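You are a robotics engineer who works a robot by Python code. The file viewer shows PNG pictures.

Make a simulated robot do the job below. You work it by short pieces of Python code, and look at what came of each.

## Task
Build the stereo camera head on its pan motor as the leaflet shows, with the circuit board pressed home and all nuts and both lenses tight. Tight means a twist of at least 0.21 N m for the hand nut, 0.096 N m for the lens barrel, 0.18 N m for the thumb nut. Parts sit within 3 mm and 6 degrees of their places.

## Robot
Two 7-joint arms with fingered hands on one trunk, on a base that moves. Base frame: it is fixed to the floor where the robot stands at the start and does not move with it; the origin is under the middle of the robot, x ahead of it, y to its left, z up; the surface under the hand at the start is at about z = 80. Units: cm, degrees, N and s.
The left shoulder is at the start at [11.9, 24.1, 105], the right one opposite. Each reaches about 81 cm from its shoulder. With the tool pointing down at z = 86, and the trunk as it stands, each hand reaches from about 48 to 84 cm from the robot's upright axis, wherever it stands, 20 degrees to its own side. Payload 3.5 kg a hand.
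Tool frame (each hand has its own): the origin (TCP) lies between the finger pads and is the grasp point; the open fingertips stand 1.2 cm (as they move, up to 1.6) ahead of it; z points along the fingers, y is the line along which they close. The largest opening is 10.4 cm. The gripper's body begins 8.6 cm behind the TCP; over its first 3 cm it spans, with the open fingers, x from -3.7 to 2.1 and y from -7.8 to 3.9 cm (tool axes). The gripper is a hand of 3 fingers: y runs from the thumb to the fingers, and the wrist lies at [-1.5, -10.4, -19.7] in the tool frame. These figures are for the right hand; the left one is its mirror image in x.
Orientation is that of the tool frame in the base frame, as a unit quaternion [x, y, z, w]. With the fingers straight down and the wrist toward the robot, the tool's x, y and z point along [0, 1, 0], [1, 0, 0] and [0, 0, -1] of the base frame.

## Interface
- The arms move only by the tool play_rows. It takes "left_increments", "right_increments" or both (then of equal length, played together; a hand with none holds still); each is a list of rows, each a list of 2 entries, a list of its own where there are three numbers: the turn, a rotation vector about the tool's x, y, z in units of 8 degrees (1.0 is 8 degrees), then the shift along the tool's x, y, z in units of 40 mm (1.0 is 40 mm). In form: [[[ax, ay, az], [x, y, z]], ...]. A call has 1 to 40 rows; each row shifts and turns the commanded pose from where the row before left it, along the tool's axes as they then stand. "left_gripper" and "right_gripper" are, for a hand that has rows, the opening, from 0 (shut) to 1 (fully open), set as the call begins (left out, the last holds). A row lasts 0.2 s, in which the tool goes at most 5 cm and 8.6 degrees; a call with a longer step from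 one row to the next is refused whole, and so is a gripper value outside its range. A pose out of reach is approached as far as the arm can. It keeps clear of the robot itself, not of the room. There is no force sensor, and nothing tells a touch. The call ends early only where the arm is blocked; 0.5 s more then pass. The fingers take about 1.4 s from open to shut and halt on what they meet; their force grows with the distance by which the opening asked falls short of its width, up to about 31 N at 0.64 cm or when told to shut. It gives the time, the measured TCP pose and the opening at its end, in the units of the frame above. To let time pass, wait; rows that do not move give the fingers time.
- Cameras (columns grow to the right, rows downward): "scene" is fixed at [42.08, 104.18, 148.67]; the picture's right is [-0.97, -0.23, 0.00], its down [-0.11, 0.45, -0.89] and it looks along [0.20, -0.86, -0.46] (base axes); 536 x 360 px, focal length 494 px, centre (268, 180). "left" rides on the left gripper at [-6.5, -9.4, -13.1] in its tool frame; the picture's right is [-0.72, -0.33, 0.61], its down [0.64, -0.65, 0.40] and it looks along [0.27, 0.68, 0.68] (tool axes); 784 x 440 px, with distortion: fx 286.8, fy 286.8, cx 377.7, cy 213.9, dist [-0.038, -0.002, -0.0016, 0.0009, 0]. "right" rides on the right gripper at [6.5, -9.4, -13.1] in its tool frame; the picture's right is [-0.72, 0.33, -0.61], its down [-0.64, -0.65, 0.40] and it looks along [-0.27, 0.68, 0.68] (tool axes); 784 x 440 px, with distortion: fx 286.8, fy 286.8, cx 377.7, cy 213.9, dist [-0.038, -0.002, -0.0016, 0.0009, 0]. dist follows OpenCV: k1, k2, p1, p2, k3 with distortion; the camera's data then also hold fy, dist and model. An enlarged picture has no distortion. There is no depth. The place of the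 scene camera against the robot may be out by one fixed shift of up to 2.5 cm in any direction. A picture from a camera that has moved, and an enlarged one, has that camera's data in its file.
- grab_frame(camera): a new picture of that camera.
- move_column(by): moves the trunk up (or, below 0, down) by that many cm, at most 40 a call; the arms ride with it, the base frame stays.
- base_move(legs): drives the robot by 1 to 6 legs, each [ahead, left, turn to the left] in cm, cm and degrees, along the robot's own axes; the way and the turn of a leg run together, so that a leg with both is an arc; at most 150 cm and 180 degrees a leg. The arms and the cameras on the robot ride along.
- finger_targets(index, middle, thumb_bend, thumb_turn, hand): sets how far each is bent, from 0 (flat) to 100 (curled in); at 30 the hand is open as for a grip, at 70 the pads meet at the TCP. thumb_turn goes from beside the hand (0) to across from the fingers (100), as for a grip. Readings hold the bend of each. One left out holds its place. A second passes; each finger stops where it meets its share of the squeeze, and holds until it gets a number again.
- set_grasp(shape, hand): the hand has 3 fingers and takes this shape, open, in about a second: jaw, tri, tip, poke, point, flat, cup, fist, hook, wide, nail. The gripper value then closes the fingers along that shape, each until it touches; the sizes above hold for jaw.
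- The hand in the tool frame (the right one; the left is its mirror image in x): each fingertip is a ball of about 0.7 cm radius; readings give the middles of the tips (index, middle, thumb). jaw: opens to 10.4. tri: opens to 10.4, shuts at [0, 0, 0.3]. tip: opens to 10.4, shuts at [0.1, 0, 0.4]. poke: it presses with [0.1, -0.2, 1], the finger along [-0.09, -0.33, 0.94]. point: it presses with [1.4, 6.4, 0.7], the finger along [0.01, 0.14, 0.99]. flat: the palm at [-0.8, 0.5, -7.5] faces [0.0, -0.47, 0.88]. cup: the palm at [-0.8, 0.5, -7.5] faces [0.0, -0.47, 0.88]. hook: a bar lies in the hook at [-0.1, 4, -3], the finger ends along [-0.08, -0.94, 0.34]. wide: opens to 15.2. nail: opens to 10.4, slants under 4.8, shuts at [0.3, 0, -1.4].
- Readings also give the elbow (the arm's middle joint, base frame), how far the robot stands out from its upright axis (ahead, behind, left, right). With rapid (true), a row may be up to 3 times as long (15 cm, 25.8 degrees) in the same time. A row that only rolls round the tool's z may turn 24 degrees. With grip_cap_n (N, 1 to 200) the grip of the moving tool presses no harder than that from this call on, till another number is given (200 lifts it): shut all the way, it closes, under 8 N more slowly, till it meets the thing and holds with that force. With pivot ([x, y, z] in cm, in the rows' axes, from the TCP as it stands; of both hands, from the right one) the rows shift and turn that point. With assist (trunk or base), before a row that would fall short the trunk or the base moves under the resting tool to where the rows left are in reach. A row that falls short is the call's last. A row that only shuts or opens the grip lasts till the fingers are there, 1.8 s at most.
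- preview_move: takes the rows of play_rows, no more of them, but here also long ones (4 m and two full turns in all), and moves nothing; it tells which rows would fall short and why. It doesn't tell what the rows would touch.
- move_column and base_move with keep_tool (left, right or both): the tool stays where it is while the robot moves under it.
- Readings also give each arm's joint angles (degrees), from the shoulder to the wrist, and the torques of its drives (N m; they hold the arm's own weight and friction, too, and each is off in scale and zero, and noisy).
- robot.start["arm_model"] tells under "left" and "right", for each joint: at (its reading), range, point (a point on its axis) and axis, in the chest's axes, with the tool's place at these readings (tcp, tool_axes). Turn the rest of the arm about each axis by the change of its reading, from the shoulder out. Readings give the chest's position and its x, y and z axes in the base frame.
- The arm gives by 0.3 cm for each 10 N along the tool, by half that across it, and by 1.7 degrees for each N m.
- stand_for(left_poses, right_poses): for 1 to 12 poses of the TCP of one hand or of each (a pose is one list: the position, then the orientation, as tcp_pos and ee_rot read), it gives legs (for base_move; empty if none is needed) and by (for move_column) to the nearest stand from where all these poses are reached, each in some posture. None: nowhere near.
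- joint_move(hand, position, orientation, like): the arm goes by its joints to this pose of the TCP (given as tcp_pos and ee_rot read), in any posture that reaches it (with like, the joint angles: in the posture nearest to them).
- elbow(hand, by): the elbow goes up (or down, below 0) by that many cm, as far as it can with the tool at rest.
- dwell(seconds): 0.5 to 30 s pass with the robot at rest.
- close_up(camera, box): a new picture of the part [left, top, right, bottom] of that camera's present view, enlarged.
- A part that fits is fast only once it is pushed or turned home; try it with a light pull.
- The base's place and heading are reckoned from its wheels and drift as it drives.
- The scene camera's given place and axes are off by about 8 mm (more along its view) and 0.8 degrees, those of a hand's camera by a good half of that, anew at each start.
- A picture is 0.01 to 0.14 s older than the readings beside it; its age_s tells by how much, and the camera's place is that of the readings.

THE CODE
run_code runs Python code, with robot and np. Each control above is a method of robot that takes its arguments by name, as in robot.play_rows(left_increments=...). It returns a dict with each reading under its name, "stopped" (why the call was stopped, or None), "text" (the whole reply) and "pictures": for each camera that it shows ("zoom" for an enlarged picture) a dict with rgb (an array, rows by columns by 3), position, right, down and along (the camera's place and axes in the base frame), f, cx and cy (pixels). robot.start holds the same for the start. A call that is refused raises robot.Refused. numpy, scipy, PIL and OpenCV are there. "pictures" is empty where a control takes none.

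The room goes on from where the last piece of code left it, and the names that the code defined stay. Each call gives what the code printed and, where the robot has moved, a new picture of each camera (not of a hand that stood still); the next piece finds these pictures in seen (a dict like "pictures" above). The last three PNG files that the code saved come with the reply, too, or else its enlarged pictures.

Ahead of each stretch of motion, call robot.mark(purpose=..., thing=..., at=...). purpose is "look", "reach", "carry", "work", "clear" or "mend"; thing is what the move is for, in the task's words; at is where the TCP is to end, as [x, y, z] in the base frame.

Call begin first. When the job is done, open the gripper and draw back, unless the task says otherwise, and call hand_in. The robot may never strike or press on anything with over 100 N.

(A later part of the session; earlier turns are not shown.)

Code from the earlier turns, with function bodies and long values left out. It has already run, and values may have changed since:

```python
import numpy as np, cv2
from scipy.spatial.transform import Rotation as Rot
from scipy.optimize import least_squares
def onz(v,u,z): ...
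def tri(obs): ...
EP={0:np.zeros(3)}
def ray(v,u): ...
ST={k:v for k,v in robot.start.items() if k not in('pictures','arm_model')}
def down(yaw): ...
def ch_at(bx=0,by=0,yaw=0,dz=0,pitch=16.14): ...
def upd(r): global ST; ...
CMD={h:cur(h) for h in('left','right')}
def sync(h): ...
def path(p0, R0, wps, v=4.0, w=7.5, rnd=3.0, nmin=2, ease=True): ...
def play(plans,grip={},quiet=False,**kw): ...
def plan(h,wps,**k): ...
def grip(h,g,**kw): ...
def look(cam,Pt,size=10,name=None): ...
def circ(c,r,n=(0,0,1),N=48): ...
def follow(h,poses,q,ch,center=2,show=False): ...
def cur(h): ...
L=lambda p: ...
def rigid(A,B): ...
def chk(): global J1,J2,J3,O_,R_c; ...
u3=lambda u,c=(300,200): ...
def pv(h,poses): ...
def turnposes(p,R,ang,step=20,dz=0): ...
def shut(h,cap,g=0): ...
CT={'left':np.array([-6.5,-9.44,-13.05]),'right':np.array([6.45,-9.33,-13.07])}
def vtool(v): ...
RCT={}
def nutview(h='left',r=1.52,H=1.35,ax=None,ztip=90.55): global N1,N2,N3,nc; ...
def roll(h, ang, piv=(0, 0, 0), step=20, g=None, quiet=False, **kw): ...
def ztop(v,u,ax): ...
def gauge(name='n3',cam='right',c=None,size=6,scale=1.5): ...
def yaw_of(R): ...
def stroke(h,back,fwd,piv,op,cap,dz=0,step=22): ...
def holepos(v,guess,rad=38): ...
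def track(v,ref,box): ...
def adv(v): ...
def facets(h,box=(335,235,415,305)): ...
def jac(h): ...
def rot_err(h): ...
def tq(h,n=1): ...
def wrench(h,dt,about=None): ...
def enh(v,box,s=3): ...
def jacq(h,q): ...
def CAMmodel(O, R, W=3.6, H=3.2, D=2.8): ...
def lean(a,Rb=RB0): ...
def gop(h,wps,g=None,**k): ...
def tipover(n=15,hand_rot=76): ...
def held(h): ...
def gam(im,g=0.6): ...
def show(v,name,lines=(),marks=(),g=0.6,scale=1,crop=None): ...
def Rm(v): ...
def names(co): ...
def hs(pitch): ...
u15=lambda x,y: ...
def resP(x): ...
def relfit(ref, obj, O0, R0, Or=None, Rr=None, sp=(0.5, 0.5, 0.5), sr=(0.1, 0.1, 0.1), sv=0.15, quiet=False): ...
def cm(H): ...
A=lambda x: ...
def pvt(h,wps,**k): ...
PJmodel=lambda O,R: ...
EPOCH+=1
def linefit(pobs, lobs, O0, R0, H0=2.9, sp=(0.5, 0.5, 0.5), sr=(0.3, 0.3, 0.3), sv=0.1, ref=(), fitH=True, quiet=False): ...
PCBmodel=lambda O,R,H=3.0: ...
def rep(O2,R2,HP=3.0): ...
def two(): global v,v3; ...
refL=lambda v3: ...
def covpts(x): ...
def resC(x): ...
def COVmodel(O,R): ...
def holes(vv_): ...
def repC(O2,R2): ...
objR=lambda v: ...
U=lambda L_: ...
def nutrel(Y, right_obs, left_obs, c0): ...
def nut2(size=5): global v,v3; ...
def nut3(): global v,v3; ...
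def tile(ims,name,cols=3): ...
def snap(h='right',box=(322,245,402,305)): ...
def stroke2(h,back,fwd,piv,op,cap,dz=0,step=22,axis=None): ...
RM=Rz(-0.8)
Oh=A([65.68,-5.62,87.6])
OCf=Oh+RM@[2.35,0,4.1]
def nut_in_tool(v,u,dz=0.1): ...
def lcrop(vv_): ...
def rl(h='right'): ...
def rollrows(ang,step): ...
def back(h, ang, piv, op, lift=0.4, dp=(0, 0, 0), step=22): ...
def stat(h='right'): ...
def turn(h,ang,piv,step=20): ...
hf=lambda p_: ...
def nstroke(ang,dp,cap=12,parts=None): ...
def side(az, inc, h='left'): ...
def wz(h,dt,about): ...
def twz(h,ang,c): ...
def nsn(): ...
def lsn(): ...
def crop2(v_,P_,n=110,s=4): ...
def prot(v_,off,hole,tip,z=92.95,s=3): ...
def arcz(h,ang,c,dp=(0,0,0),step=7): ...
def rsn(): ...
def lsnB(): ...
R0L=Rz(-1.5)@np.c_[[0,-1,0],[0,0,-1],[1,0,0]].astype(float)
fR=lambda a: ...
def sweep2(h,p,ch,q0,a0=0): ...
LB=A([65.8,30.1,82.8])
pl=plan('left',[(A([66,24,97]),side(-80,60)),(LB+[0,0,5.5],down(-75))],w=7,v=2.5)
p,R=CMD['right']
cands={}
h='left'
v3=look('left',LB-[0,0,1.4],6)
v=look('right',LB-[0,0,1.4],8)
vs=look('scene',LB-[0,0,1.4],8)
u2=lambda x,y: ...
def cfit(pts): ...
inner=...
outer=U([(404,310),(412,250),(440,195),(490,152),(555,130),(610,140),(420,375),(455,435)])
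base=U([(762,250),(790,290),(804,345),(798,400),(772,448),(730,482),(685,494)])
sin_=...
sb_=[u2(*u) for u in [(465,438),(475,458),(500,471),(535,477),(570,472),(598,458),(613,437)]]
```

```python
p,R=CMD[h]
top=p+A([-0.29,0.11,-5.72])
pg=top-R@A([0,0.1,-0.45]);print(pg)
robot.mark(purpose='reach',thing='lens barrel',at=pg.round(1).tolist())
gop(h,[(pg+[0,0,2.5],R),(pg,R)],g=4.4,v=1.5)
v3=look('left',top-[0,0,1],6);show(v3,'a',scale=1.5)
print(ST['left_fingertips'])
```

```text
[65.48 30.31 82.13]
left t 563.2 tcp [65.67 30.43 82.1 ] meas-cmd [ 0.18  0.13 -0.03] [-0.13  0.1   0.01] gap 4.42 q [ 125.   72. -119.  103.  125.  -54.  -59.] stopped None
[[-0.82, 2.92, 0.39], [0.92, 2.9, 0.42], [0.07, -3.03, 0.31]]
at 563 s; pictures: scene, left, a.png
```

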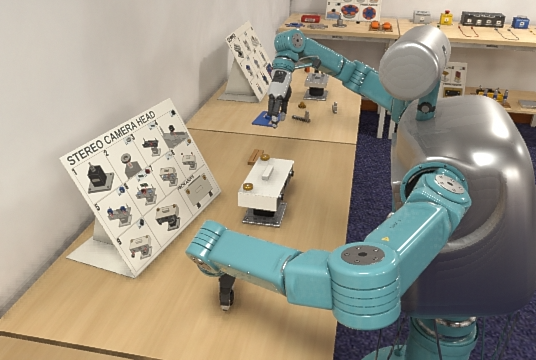

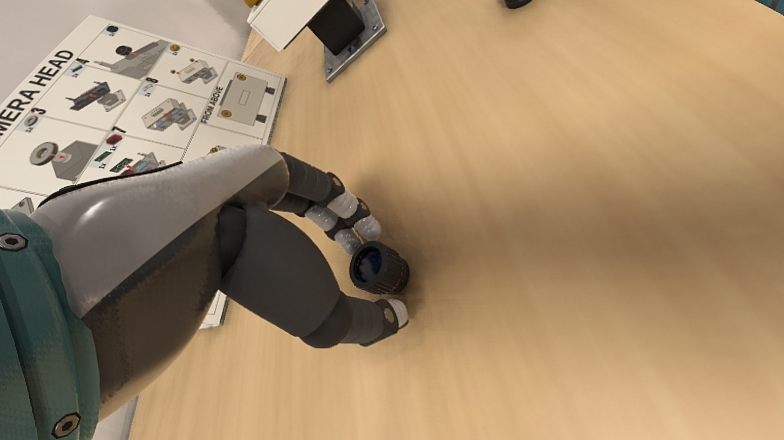

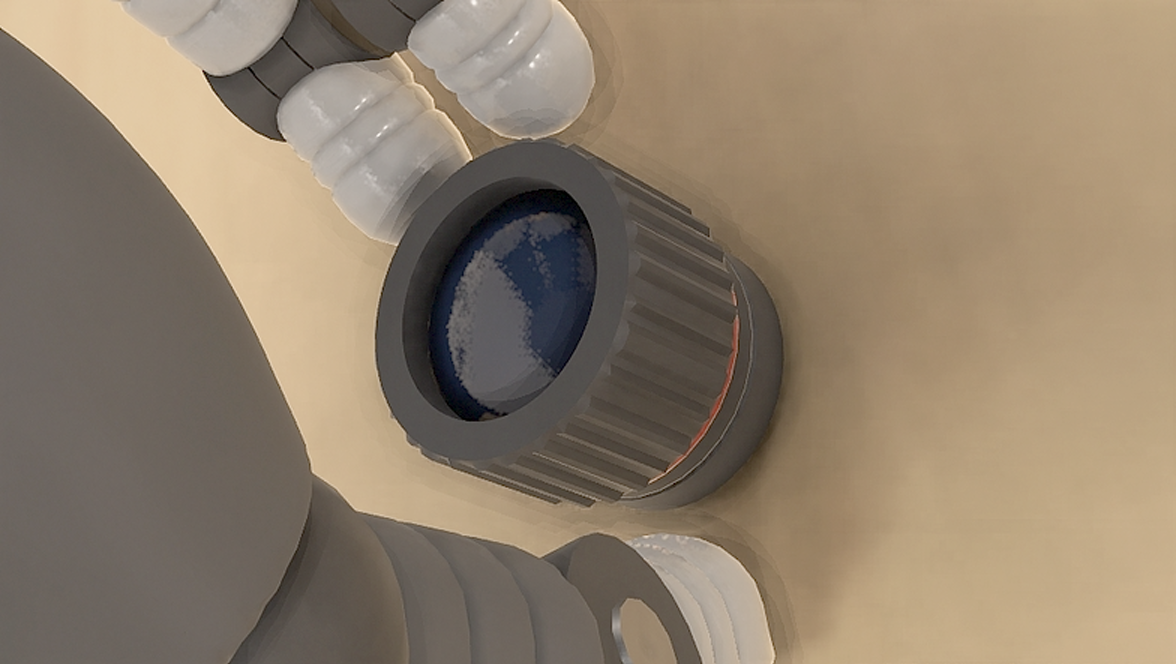

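```python
def circfit(groups,c0,n0,sn=0.2,sv=None,quiet=False):
    # groups: (picture, pixels, radius, offset along the axis); gives centre and axis
    n0=A(n0)/np.linalg.norm(n0);a=np.cross(n0,[0.3,0.5,0.8]);a/=np.linalg.norm(a);b=np.cross(n0,a)
    G=[([ray(v_,u) for u in us],r_,off) for v_,us,r_,off in groups]
    def un(x):
        n=n0+x[3]*a+x[4]*b;return c0+x[:3],n/np.linalg.norm(n)
    th=np.linspace(0,2*np.pi,720,endpoint=False)
    def res(x):
        c,n=un(x);e1=np.cross(n,a);e1/=np.linalg.norm(e1);e2=np.cross(n,e1);out=[]
        for rays,r_,off in G:
            cc=c+off*n;ring=cc+r_*(np.outer(np.cos(th),e1)+np.outer(np.sin(th),e2))
            for o,d in rays:
                e=ring-o;e-=np.outer(e@d,d);k=np.argmin((e*e).sum(1))
                t=np.cross(n,ring[k]-cc);m=np.cross(d,t);m/=np.linalg.norm(m)+1e-9
                out.append(m@(ring[k]-o)/0.02)
        return np.r_[out,x[3:5]/sn,x[:3]/3]
    s=least_squares(res,np.zeros(5),diff_step=None,x_scale=[.1,.1,.1,.05,.05],jac=lambda x:np.array([(res(x+1e-3*e)-res(x-1e-3*e))/2e-3 for e in np.eye(5)]).T)
    c,n=un(s.x);C=np.linalg.inv(s.jac.T@s.jac)
    if not quiet: print('c',c,'n',n.round(3).tolist(),'rms %.3f'%(np.sqrt(np.mean(s.fun[:-5]**2))*.02),'sd',np.sqrt(np.diag(C))[:3],np.degrees(np.sqrt(np.diag(C))[3:]))
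    return c,n
def lens_in_tool(v_,inner,base,c0=(0,0.1,-0.45),extra=()):
    pt_,Rt_=vtool(v_)
    c,n=circfit([(v_,U(inner),1.09,0),(v_,U(base),1.3,2.6)]+list(extra),pt_+Rt_@A(c0),Rt_[:,2],quiet=False)
    ct,nt=Rt_.T@(c-pt_),Rt_.T@n;print('front in tool',ct,'axis',nt.round(3).tolist(),'rear',ct+2.6*nt);return ct,nt
ct,nt=lens_in_tool(v3,[(403,325),(412,268),(440,220),(480,187),(525,176),(565,190),(590,230),(597,280),(583,335),(552,385),(515,412),(475,421),(437,405),(412,370)],[(745,265),(772,295),(784,345),(778,405),(755,455),(715,492),(670,509)])
```

```text
c [65.48 30.32 82.94] n [0.004, 0.002, -1.0] rms 0.014 sd [0.03 0.03 0.05] [0.4  0.37]
front in tool [-0.19  0.04 -0.69] axis [0.005, -0.001, 1.0] rear [-0.17  0.04  1.91]
at 563 s; pictures: none, as the robot has not moved
```

```python
p,R=CMD[h]
play({h:[(p+R@A([-0.17,0,0]),R)]},{h:0},grip_cap_n=12,quiet=True)
if ST[h+'_finger_gap']>3.1: grip(h,0,grip_cap_n=12,quiet=True)
stat(h)
robot.mark(purpose='carry',thing='lens barrel',at=[65.5,30.3,96])
p,R=CMD[h]
gop(h,[(p+[0,0,3],R),(A([66.5,29,96]),R)],v=2.5)
stat(h)
v3=look('left',cur(h)[0]-[0,0,.6],6);show(v3,'a',scale=1.5)
```

```text
t 564.6 gap 2.46 [[-0.94, 1.84, 0.38], [0.89, 1.79, 0.43], [-0.03, -2.03, 0.32]] lag -0.01 [ 0.24 -0.16  0.07] tq [ 0.07  0.36  0.31 -0.04]
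left t 566.9 tcp [66.75 29.33 96.04] meas-cmd [0.25 0.33 0.04] [-0.13  0.1   0.01] gap 2.37 q [ 141.   68. -115.   99.  131.  -71.  -49.] stopped None
t 566.9 gap 2.37 [[-0.92, 1.73, 0.45], [0.91, 1.7, 0.37], [-0.03, -2.03, 0.32]] lag -0.01 [ 0.32 -0.26 -0.04] tq [-0.78  0.35  0.39 -0.05]
at 567 s; pictures: scene, left, a.png
```

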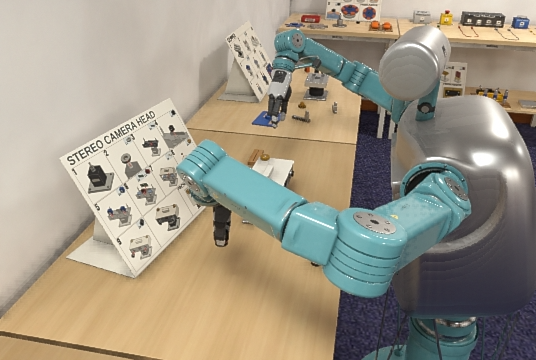

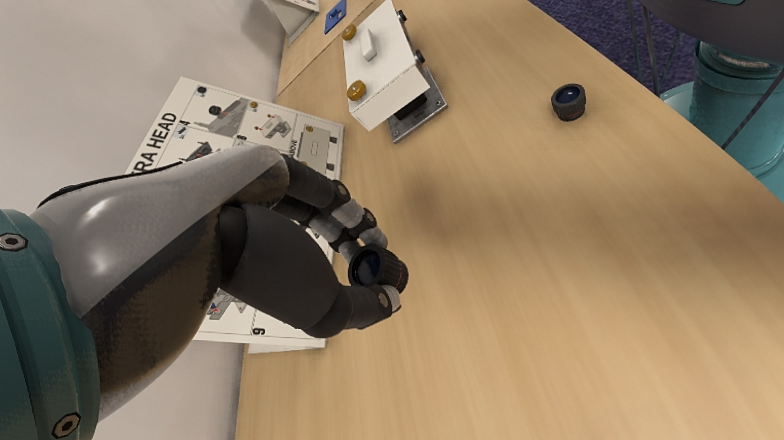

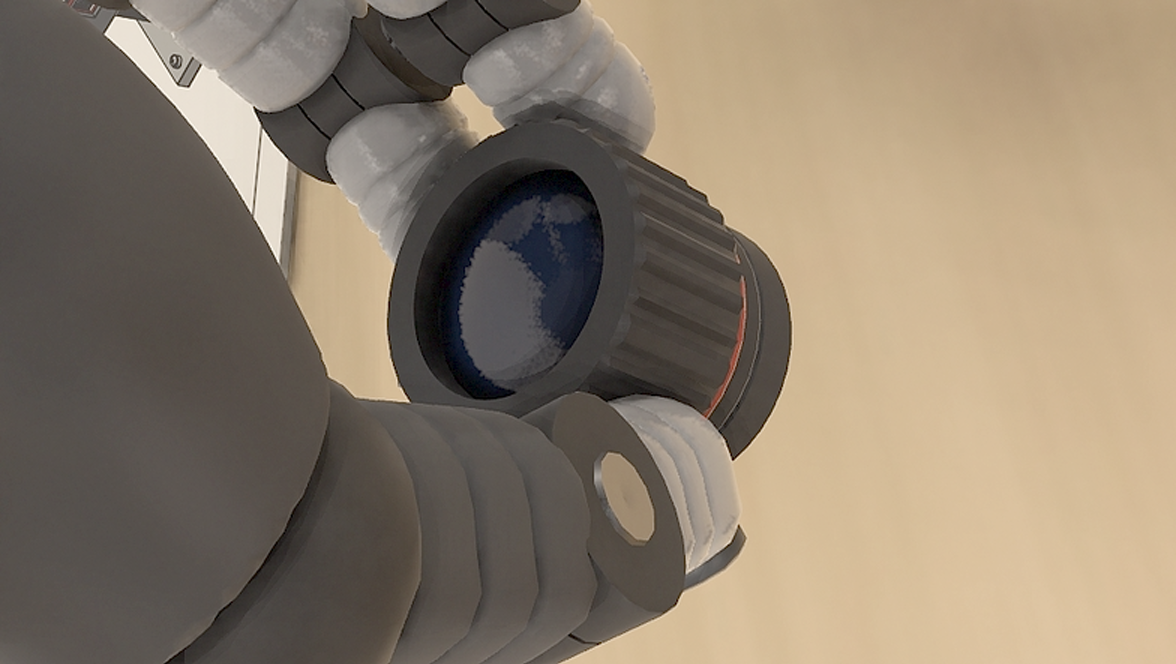

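```python
ctL,ntL=lens_in_tool(v3,[(414,305),(423,252),(450,205),(490,170),(535,158),(572,170),(596,205),(604,250),(594,305),(568,352),(530,388),(480,398),(445,383),(422,350)],[(745,235),(775,265),(791,320),(786,375),(765,425),(740,452)])
LA=A([49.5,12.7,82.6])
a1=look('left',LA-[0,0,1.3],6);a2=look('right',LA-[0,0,1.3],6)
show(a1,'a',scale=1.5,marks=[LA],lines=[circ(LA,1.09)]);show(a2,'b',scale=1.5,marks=[LA],lines=[circ(LA,1.09)])
# right arm: pick of the near lens from base -12, then the way to the right mount
q=ST['right_joint angles'];chb=ch_at(-12);p,R=CMD['right'];p=p+[-27.6,0,0]
for yw in (40,60,80):
    ps=path(p,R,[(A([47,0,97]),down(yw)),(LA+[0,0,5],down(yw)),(LA+[0,0,-.45],down(yw))]);q1,e1,_=follow('right',ps,q,chb)
    ps=path(LA+[0,0,-.45],down(yw),[(LA+[0,0,6],down(yw)),(A([52,-2,92]),fR(20)),(A([54,-12,89.6]),fR(-50)),(A([56,-12,89.6]),fR(-120))]);q2,e2,Qs=follow('right',ps,q1,chb)
    print(yw,q1.round(0),e1,q2.round(0),e2,len(ps))
```

```text
c [66.72 29.17 96.62] n [-0.005, 0.005, -1.0] rms 0.008 sd [0.03 0.03 0.05] [0.4  0.41]
front in tool [ 0.01 -0.02 -0.64] axis [-0.003, -0.006, 1.0] rear [ 0.   -0.04  1.96]
40 [100.  -2. -87.  67.  63. -59.  34.] 3.2543696989273205e-14 [ 112.   -7. -147.   82.   27. -115. -151.] 0.20843821019707587 41
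60 [ 98.  -2. -82.  59.  78. -56.   1.] 3.0809083970615516e-14 [ 112.   -7. -147.   82.   27. -115. -151.] 0.20843821019706266 39
80 [ 97.  -8. -76.  44.  92. -62. -35.] 3.2517990979425326e-14 [ 112.   -7. -147.   82.   27. -115. -151.] 0.20843821019703426 38
at 567 s; pictures: a.png, b.png
```

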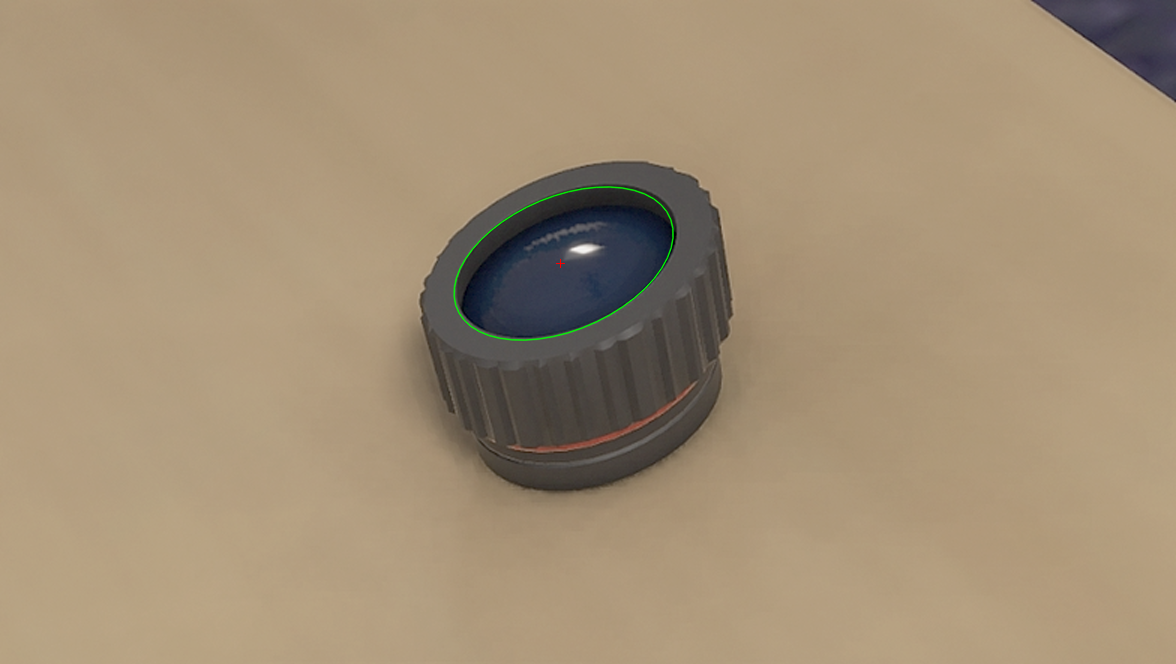

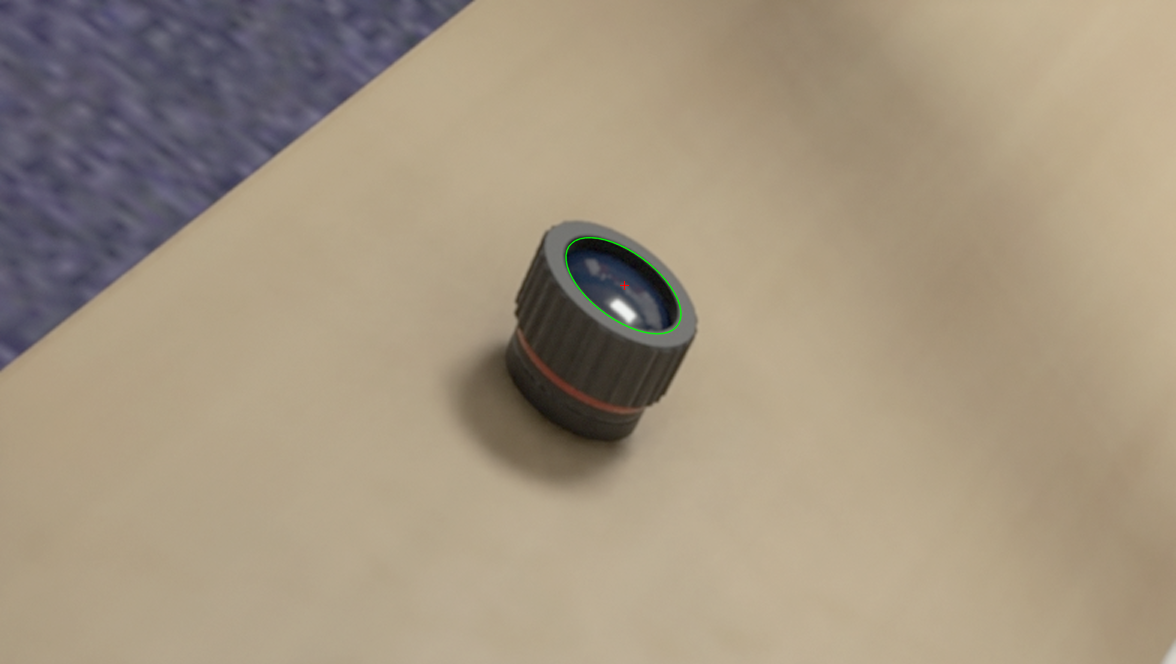

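```python
robot.mark(purpose='carry',thing='lens barrel',at=[38.3,29.2,96])
r=upd(robot.base_move(legs=[[-28.3,0,0]]));print(r['text'][:900])
EPOCH+=1;EP[EPOCH]=EP[EPOCH-1].copy();sync('left');sync('right')
print(CMD['left'][0],CMD['right'][0])
```

```text
time: 569.0
left_tcp_pos: [38.24, 29.35, 95.99]
left_ee_rot: [0.991, 0.13, -0.001, 0.001]
left_finger_gap: 2.37
left_shape: tri
left_bend: [62.0, 62.0, 60.0, 100.0]
left_fingertips: [[-0.92, 1.73, 0.45], [0.91, 1.7, 0.37], [-0.03, -2.03, 0.32]]
left_joint angles: [141.1, 67.6, -114.6, 98.8, 131.1, -70.6, -49.0]
left_joint torques: [8.83, -4.31, 6.51, -1.34, 0.45, 0.24, 0.02]
left_elbow: [11.95, 50.79, 112.25]
right_tcp_pos: [37.81, -23.97, 99.71]
right_ee_rot: [0.087, 0.996, 0.001, 0.003]
right_finger_gap: 4.32
right_shape: tip
right_bend: [54.0, 93.0, 52.0, 100.0]
right_fingertips: [[0.02, 2.78, 0.44], [-0.92, -0.4, -4.68], [-0.16, -2.87, 0.38]]
right_joint angles: [105.8, 58.8, -61.9, 99.5, 116.7, -86.9, -33.7]
right_joint torques: [11.25, 1.01, 5.17, 0.07, 0.45, 0.4, 0.11]
right_elbow: [17.04, -48.58, 106.46]
trunk travel left (down, up): [-15.0, 60.4]
robot x, y, heading: [-12.55, -0
[38.33 29.25 95.99] [ 37.85 -24.07  99.71]
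at 569 s; pictures: scene, right, left
```

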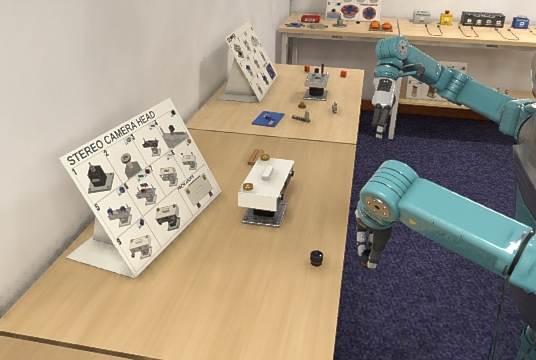

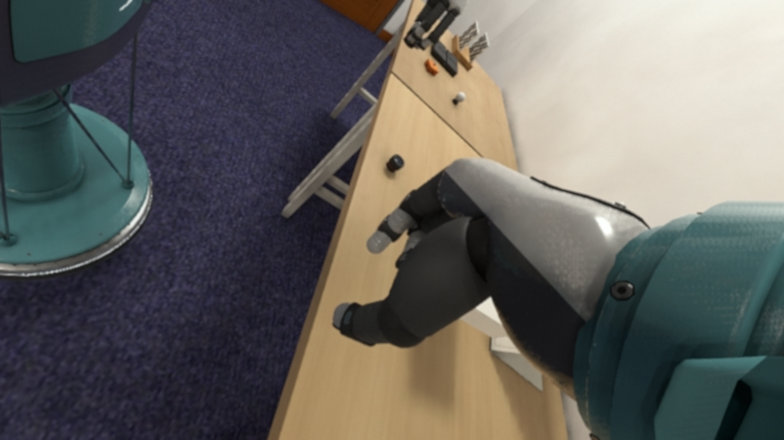

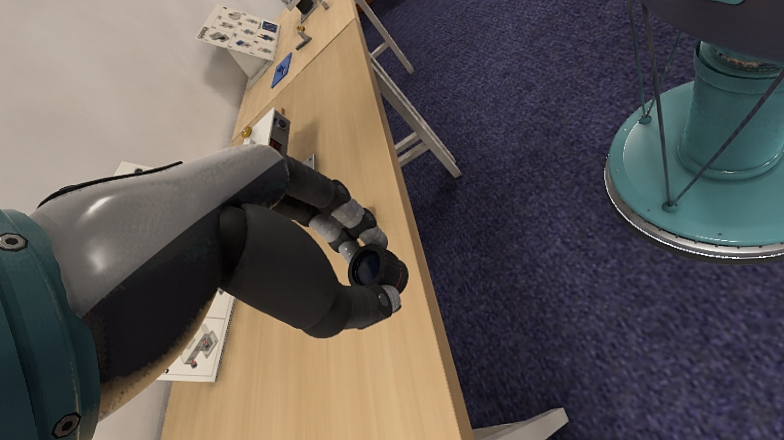

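```python
h='right'
robot.mark(purpose='reach',thing='lens barrel',at=(LA+[0,0,4]).round(1).tolist())
upd(robot.set_grasp(shape='tri',hand='right'))
gop(h,[(A([47.5,6,93]),down(55)),(LA+[0,0,4],down(50))],g=5.0,v=3.5)
v=look('right',LA-[0,0,1.3],6);show(v,'a',scale=1.5,lines=[circ(LA,1.09)])
```

```text
right t 574.0 tcp [49.37 12.64 86.78] meas-cmd [-0.13 -0.06  0.18] [-0.15 -0.07  0.18] gap 4.98 q [104.  -2. -83.  63.  75. -60.  17.] stopped None
at 574 s; pictures: scene, right, a.png
```

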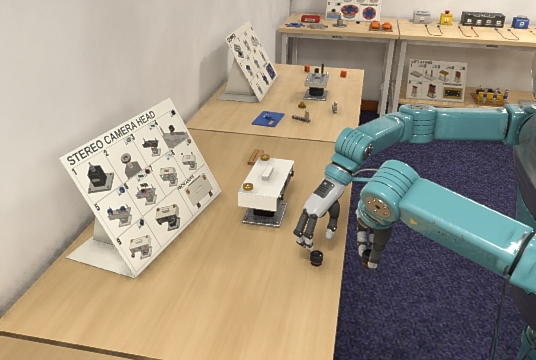

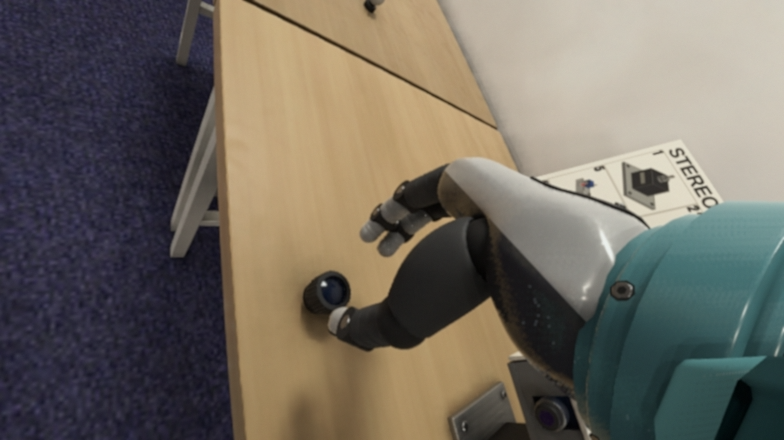

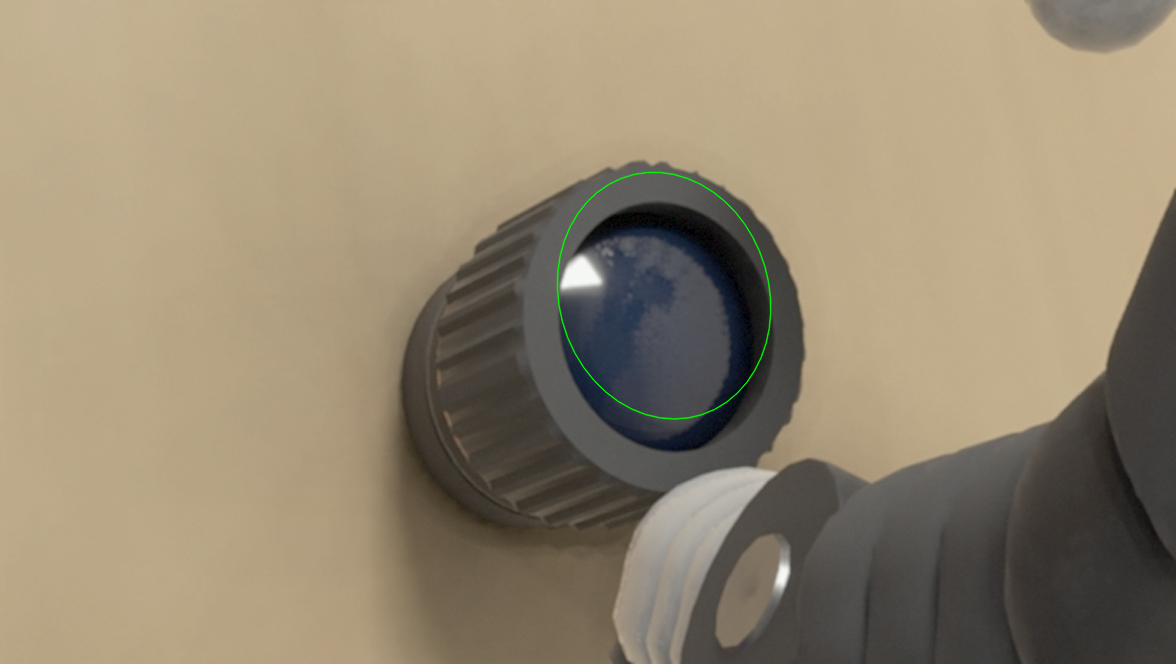

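```python
inner=[(559,305),(566,258),(592,222),(635,204),(685,208),(730,238),(762,290),(772,345),(760,400),(728,438),(680,451),(630,438),(590,400),(567,352)]
base=[(440,288),(415,325),(402,380),(410,435),(440,485),(485,518)]
ct,nt=lens_in_tool(v,inner,base,c0=(0,0,4))
pt_,Rt_=vtool(v);cz=cfit(np.array([onz(v,u,82.6) for u in U(inner)]));print(cz,pt_)
p,R=CMD[h]
top=np.r_[p[:2]+(cz[0][:2]-pt_[:2]),82.6-(cur(h)[0][2]-p[2])*0.7]
pg=top-R@A([0,0.05,-0.45]);print(pg)
robot.mark(purpose='reach',thing='lens barrel',at=pg.round(1).tolist())
gop(h,[(pg+[0,0,2.3],R),(pg,R)],g=4.4,v=1.5)
v=look('right',top-[0,0,1],6);show(v,'a',scale=1.5)
print(ST['right_fingertips'])
```

```text
c [49.51 12.45 82.53] n [0.0, -0.014, -1.0] rms 0.020 sd [0.05 0.01 0.07] [0.38 0.42]
front in tool [-0.21  0.06  4.17] axis [-0.005, -0.011, 1.0] rear [-0.22  0.03  6.77]
(array([49.47, 12.43,  1.09]), np.float64(0.042)) [49.3  12.55 86.7 ]
[49.63 12.55 82.02]
right t 575.5 tcp [49.54 12.49 82.11] meas-cmd [-0.09 -0.06  0.09] [-0.15 -0.07  0.18] gap 4.34 q [100.  -2. -86.  62.  72. -55.  17.] stopped None
[[0.87, 2.87, 0.39], [-0.92, 2.86, 0.38], [-0.02, -3.03, 0.36]]
at 576 s; pictures: scene, right, a.png
```

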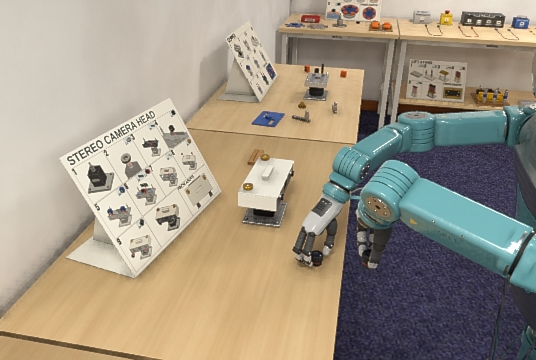

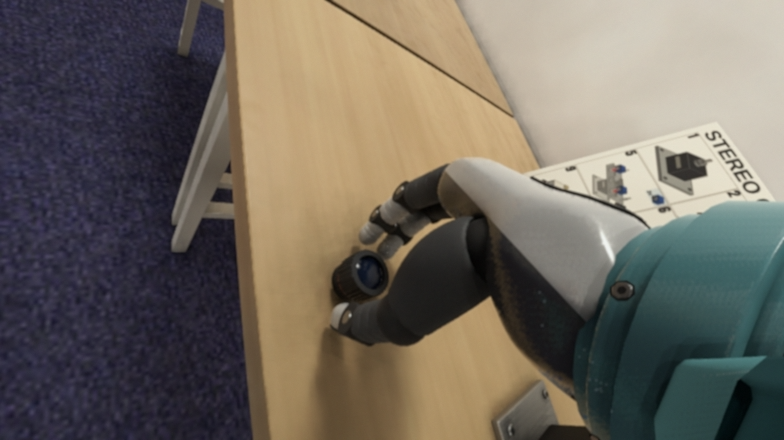

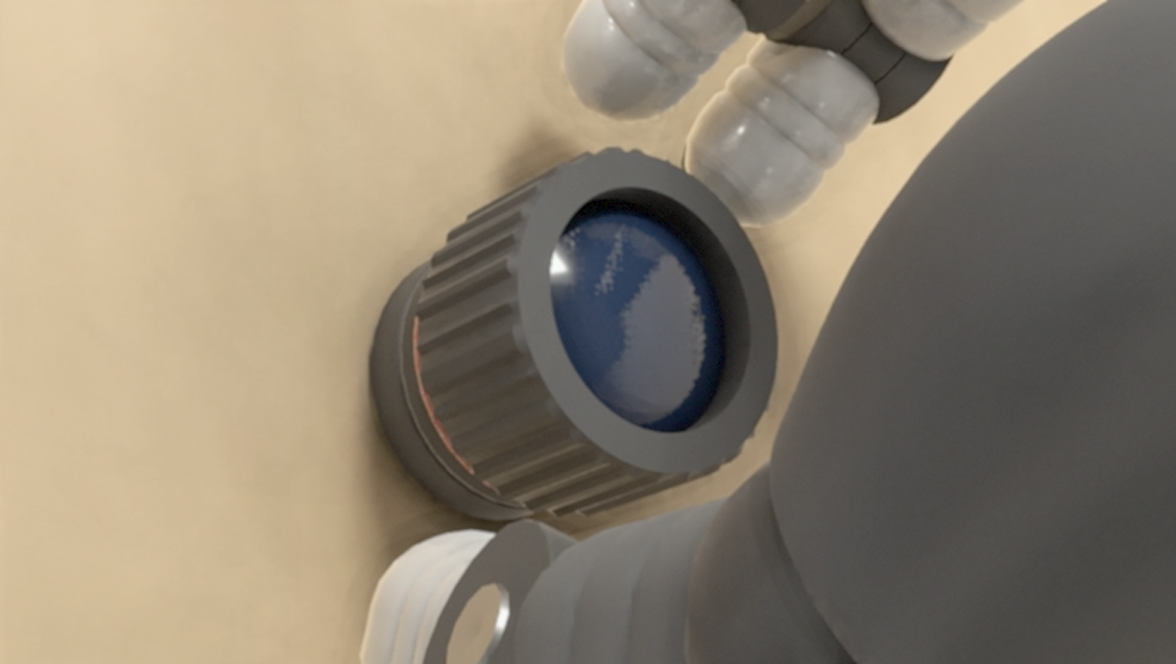

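```python
ct,nt=lens_in_tool(v,[(550,280),(558,235),(585,200),(625,187),(670,198),(712,235),(742,290),(749,345),(735,395),(700,425),(665,432),(620,414),(580,372),(557,322)],[(415,270),(385,310),(371,365),(378,420),(405,470),(450,507),(490,520)])
p,R=CMD[h]
play({h:[(p+R@A([np.clip(ct[0],-.3,.3),0,0]),R)]},{h:0},grip_cap_n=12,quiet=True)
if ST[h+'_finger_gap']>3.1: grip(h,0,grip_cap_n=12,quiet=True)
stat(h)
MR=Oh+RM@[-6.03,-6.5,2.0];ML=Oh+RM@[-6.03,6.5,2.0];print(MR,ML)
ax=R0L[:,2]
p,R=CMD[h]
pre=MR-ax*(2.0+2.0)+[0,-0.15,0]
pr=plan(h,[(p+[0,0,5],R),(A([50.5,-1,91]),Rot.from_matrix(np.array([R,fR(0)])).mean().as_matrix()),(pre-2*ax+[0,2,0.5],fR(-15)),(pre,fR(-35))],w=7.5,v=2.5)
print(len(pr),follow(h,pr,ST['right_joint angles'],ch_at(-12.55))[:2]);pv(h,pr)
def pix(hh,p_,R_,X):
    o=p_+R_@CT[hh];Rc=RCT[hh]@R_.T;c=Rc@(A(X)-o);return (377.7+286.8*c[0]/c[2]).round(0),(213.9+286.8*c[1]/c[2]).round(0),c[2].round(1),o.round(0)
for tp_,yw in (((56,18,97),-70),((56,16,95),-70),((58,16,94),-80),((60,16,94),-85),((56,14,94),-75)):
    print(tp_,yw,pix('left',A(tp_),down(yw),MR),pix('left',A(tp_),down(yw),pre),pvt('left',[(A(tp_),down(yw))]))
```

```text
c [49.53 12.49 82.57] n [-0.005, -0.016, -1.0] rms 0.009 sd [0.04 0.01 0.05] [0.37 0.38]
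front in tool [-0.05  0.03 -0.5 ] axis [-0.002, -0.016, 1.0] rear [-0.05 -0.01  2.1 ]
t 577.0 gap 2.21 [[0.91, 1.68, 0.4], [-0.95, 1.81, 0.47], [-0.04, -1.92, 0.28]] lag -0.18 [ 0.06 -0.11 -0.07] tq [ 1.36 -0.09  0.66  0.15]
[ 59.56 -12.04  89.6 ] [59.74  0.96 89.6 ]
27 (array([ 116.35,   13.71, -117.33,   97.93,   40.06,  -89.39, -101.69]), np.float64(3.8459826574625375e-14))
every row is in reach
(56, 18, 97) -70 (np.float64(379.0), np.float64(91.0), np.float64(40.4), array([ 47.,  25., 110.])) (np.float64(403.0), np.float64(73.0), np.float64(38.4), array([ 47.,  25., 110.])) (7, 'every row is in reach')
(56, 16, 95) -70 (np.float64(371.0), np.float64(89.0), np.float64(37.9), array([ 47.,  23., 108.])) (np.float64(396.0), np.float64(70.0), np.float64(36.0), array([ 47.,  23., 108.])) (8, 'every row is in reach')
(58, 16, 94) -80 (np.float64(350.0), np.float64(99.0), np.float64(38.2), array([ 50.,  24., 107.])) (np.float64(372.0), np.float64(78.0), np.float64(36.7), array([ 50.,  24., 107.])) (8, 'left hand would fall short: row 8 (row 8: the arm is stretched; short by 0.7 cm and 0.0 degrees; the last pose is in reach with the trunk moved by -5.')
(60, 16, 94) -85 (np.float64(347.0), np.float64(102.0), np.float64(38.3), array([ 53.,  25., 107.])) (np.float64(369.0), np.float64(80.0), np.float64(37.1), array([ 53.,  25., 107.])) (8, 'left hand would fall short: row 7, 8 (row 7: the arm is stretched; short by 2.2 cm and 1.0 degrees; no clear posture reaches the last pose from here; ')
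(56, 14, 94) -75 (np.float64(353.0), np.float64(105.0), np.float64(37.0), array([ 47.,  21., 107.])) (np.float64(377.0), np.float64(85.0), np.float64(35.3), array([ 47.,  21., 107.])) (8, 'every row is in reach')
at 577 s; pictures: scene, right
```

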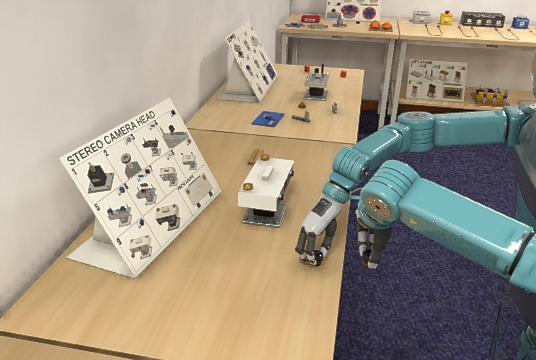

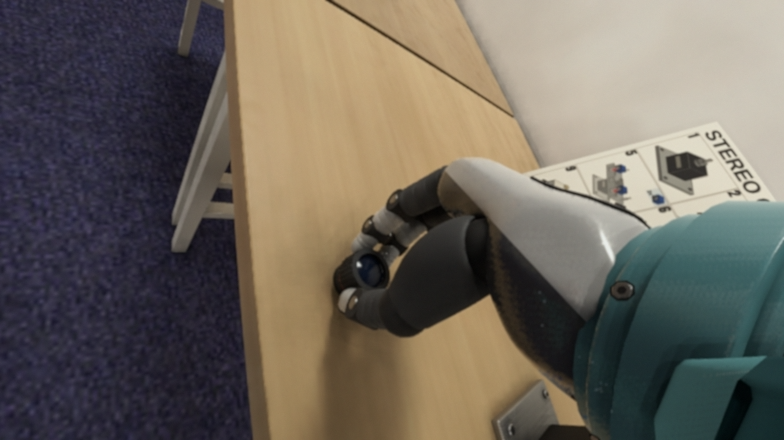

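```python
def clear(hh,ps):
    s_=1 if hh=='right' else -1
    K=[((6.5*s_,-9.4,-13.1),2.5),((-1.5*s_,-10.4,-19.7),5.5),((0,4,-3),1),((0,3.5,-8),1.5),((0,0,2.1),1.3),((0,-5,-6),2),((0,-5,-13),4.5)]
    out=[]
    for k_,r_ in K:
        W=np.array([p_+R_@A(k_) for p_,R_ in ps]);out.append((round(float(W[:,2].min()-r_),1),round(float(W[:,0].max()+r_),1)))
    print('min z, max x',out)
clear(h,pr[3:])
pl=plan('left',[(A([55,15.5,93.5]),down(-70))],v=2.2);pv('left',pl)
pl=[CMD['left']]*12+pl
robot.mark(purpose='carry',thing='lens barrel',at=pre.round(1).tolist())
play({'right':pr,'left':pl})
v=look('right',MR-ax*1.5,8);v3=look('left',MR-ax*1.5,8)
show(v,'a',scale=1.5,lines=[circ(MR,.8,ax)]);show(v3,'b',scale=1.5,lines=[circ(MR,.8,ax)])
```

```text
min z, max x [(97.9, 45.0), (91.8, 49.6), (85.2, 53.5), (85.2, 52.8), (84.1, 59.0), (91.7, 51.6), (89.2, 50.8)]
every row is in reach
right t 583.4 tcp [ 55.44 -11.97  89.56] meas-cmd [-0.12  0.11 -0.04] [-0.05  0.17  0.07] gap 2.19 q [ 119.   11. -122.   98.   43.  -87.  -99.] stopped None
left t 583.4 tcp [55.05 15.42 93.45] meas-cmd [ 0.05 -0.08 -0.05] [0.23 0.04 0.1 ] gap 2.19 q [ 123.   27. -110.   55.  137.  -64.  -51.] stopped None
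at 583 s; pictures: scene, right, left, a.png, b.png
```

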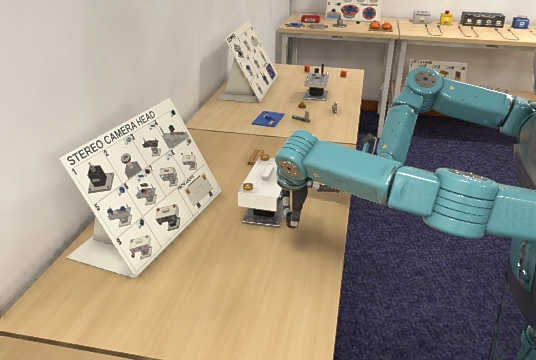

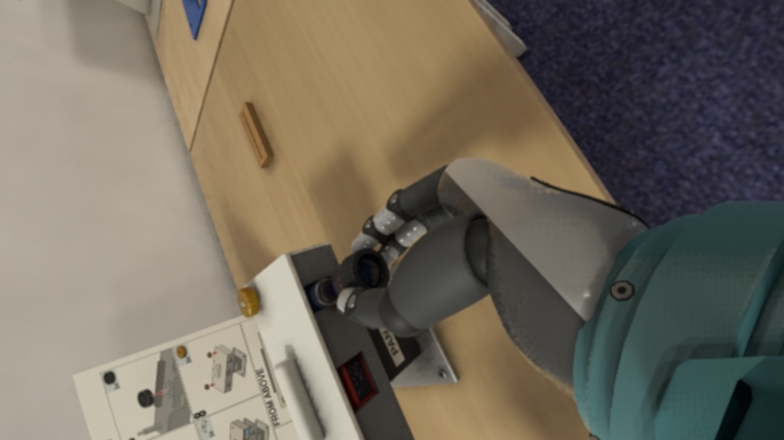

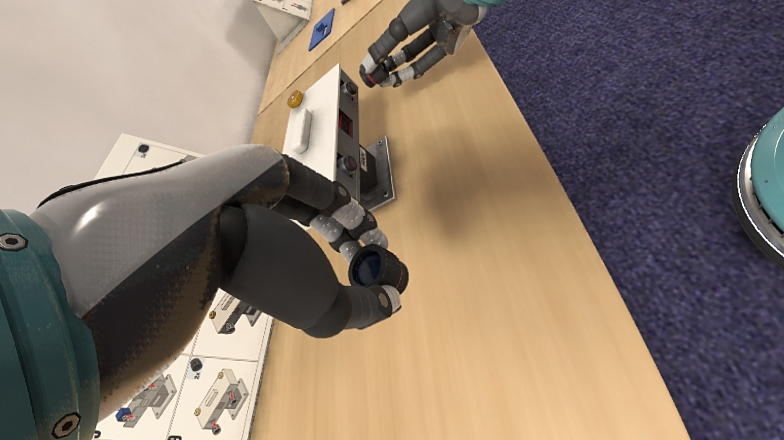

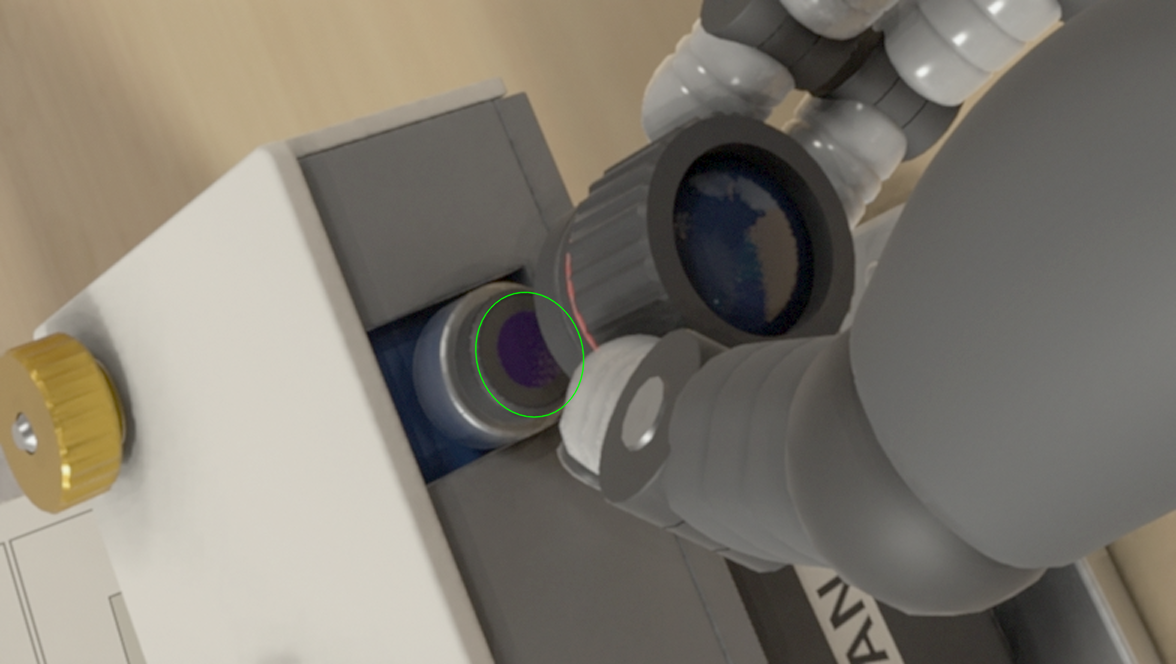

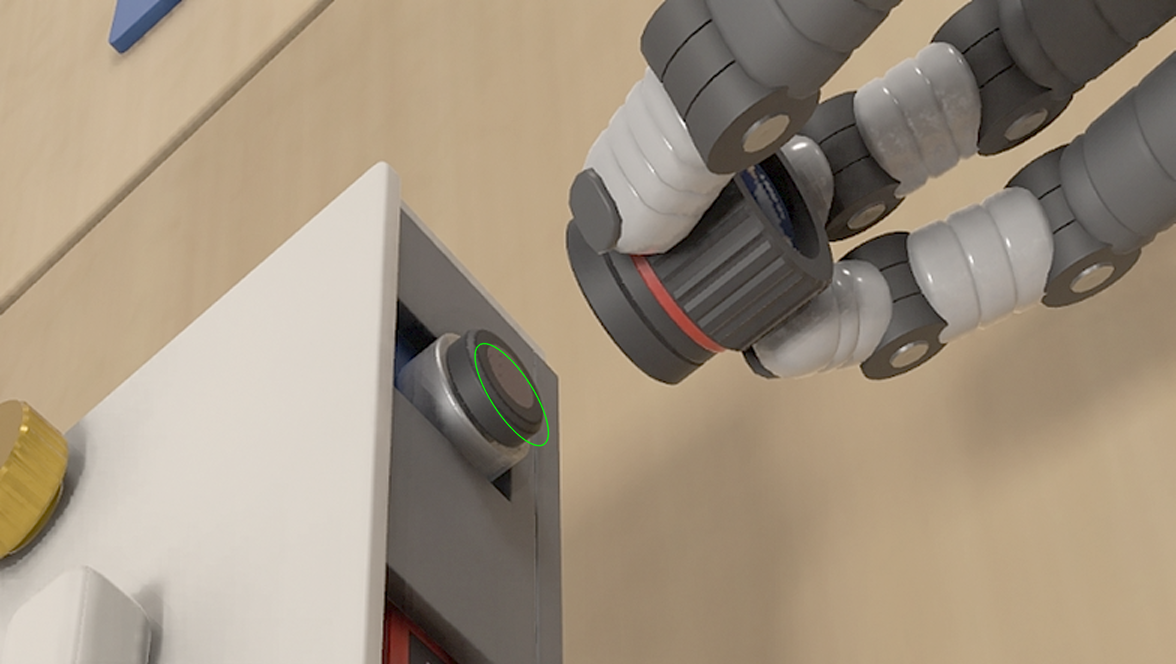

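```python
v=look('right',MR-ax*1.6,5);v3=look('left',MR-ax*1.6,5)
show(v,'a',scale=1.5,g=.45);show(v3,'b',scale=1.5,g=.5)
w3=look('left',Oh+RM@[-4,0,3],19);show(w3,'c',scale=1.5,lines=COVmodel(OCf,RM))
```

```text
at 583 s; pictures: a.png, b.png, c.png
```

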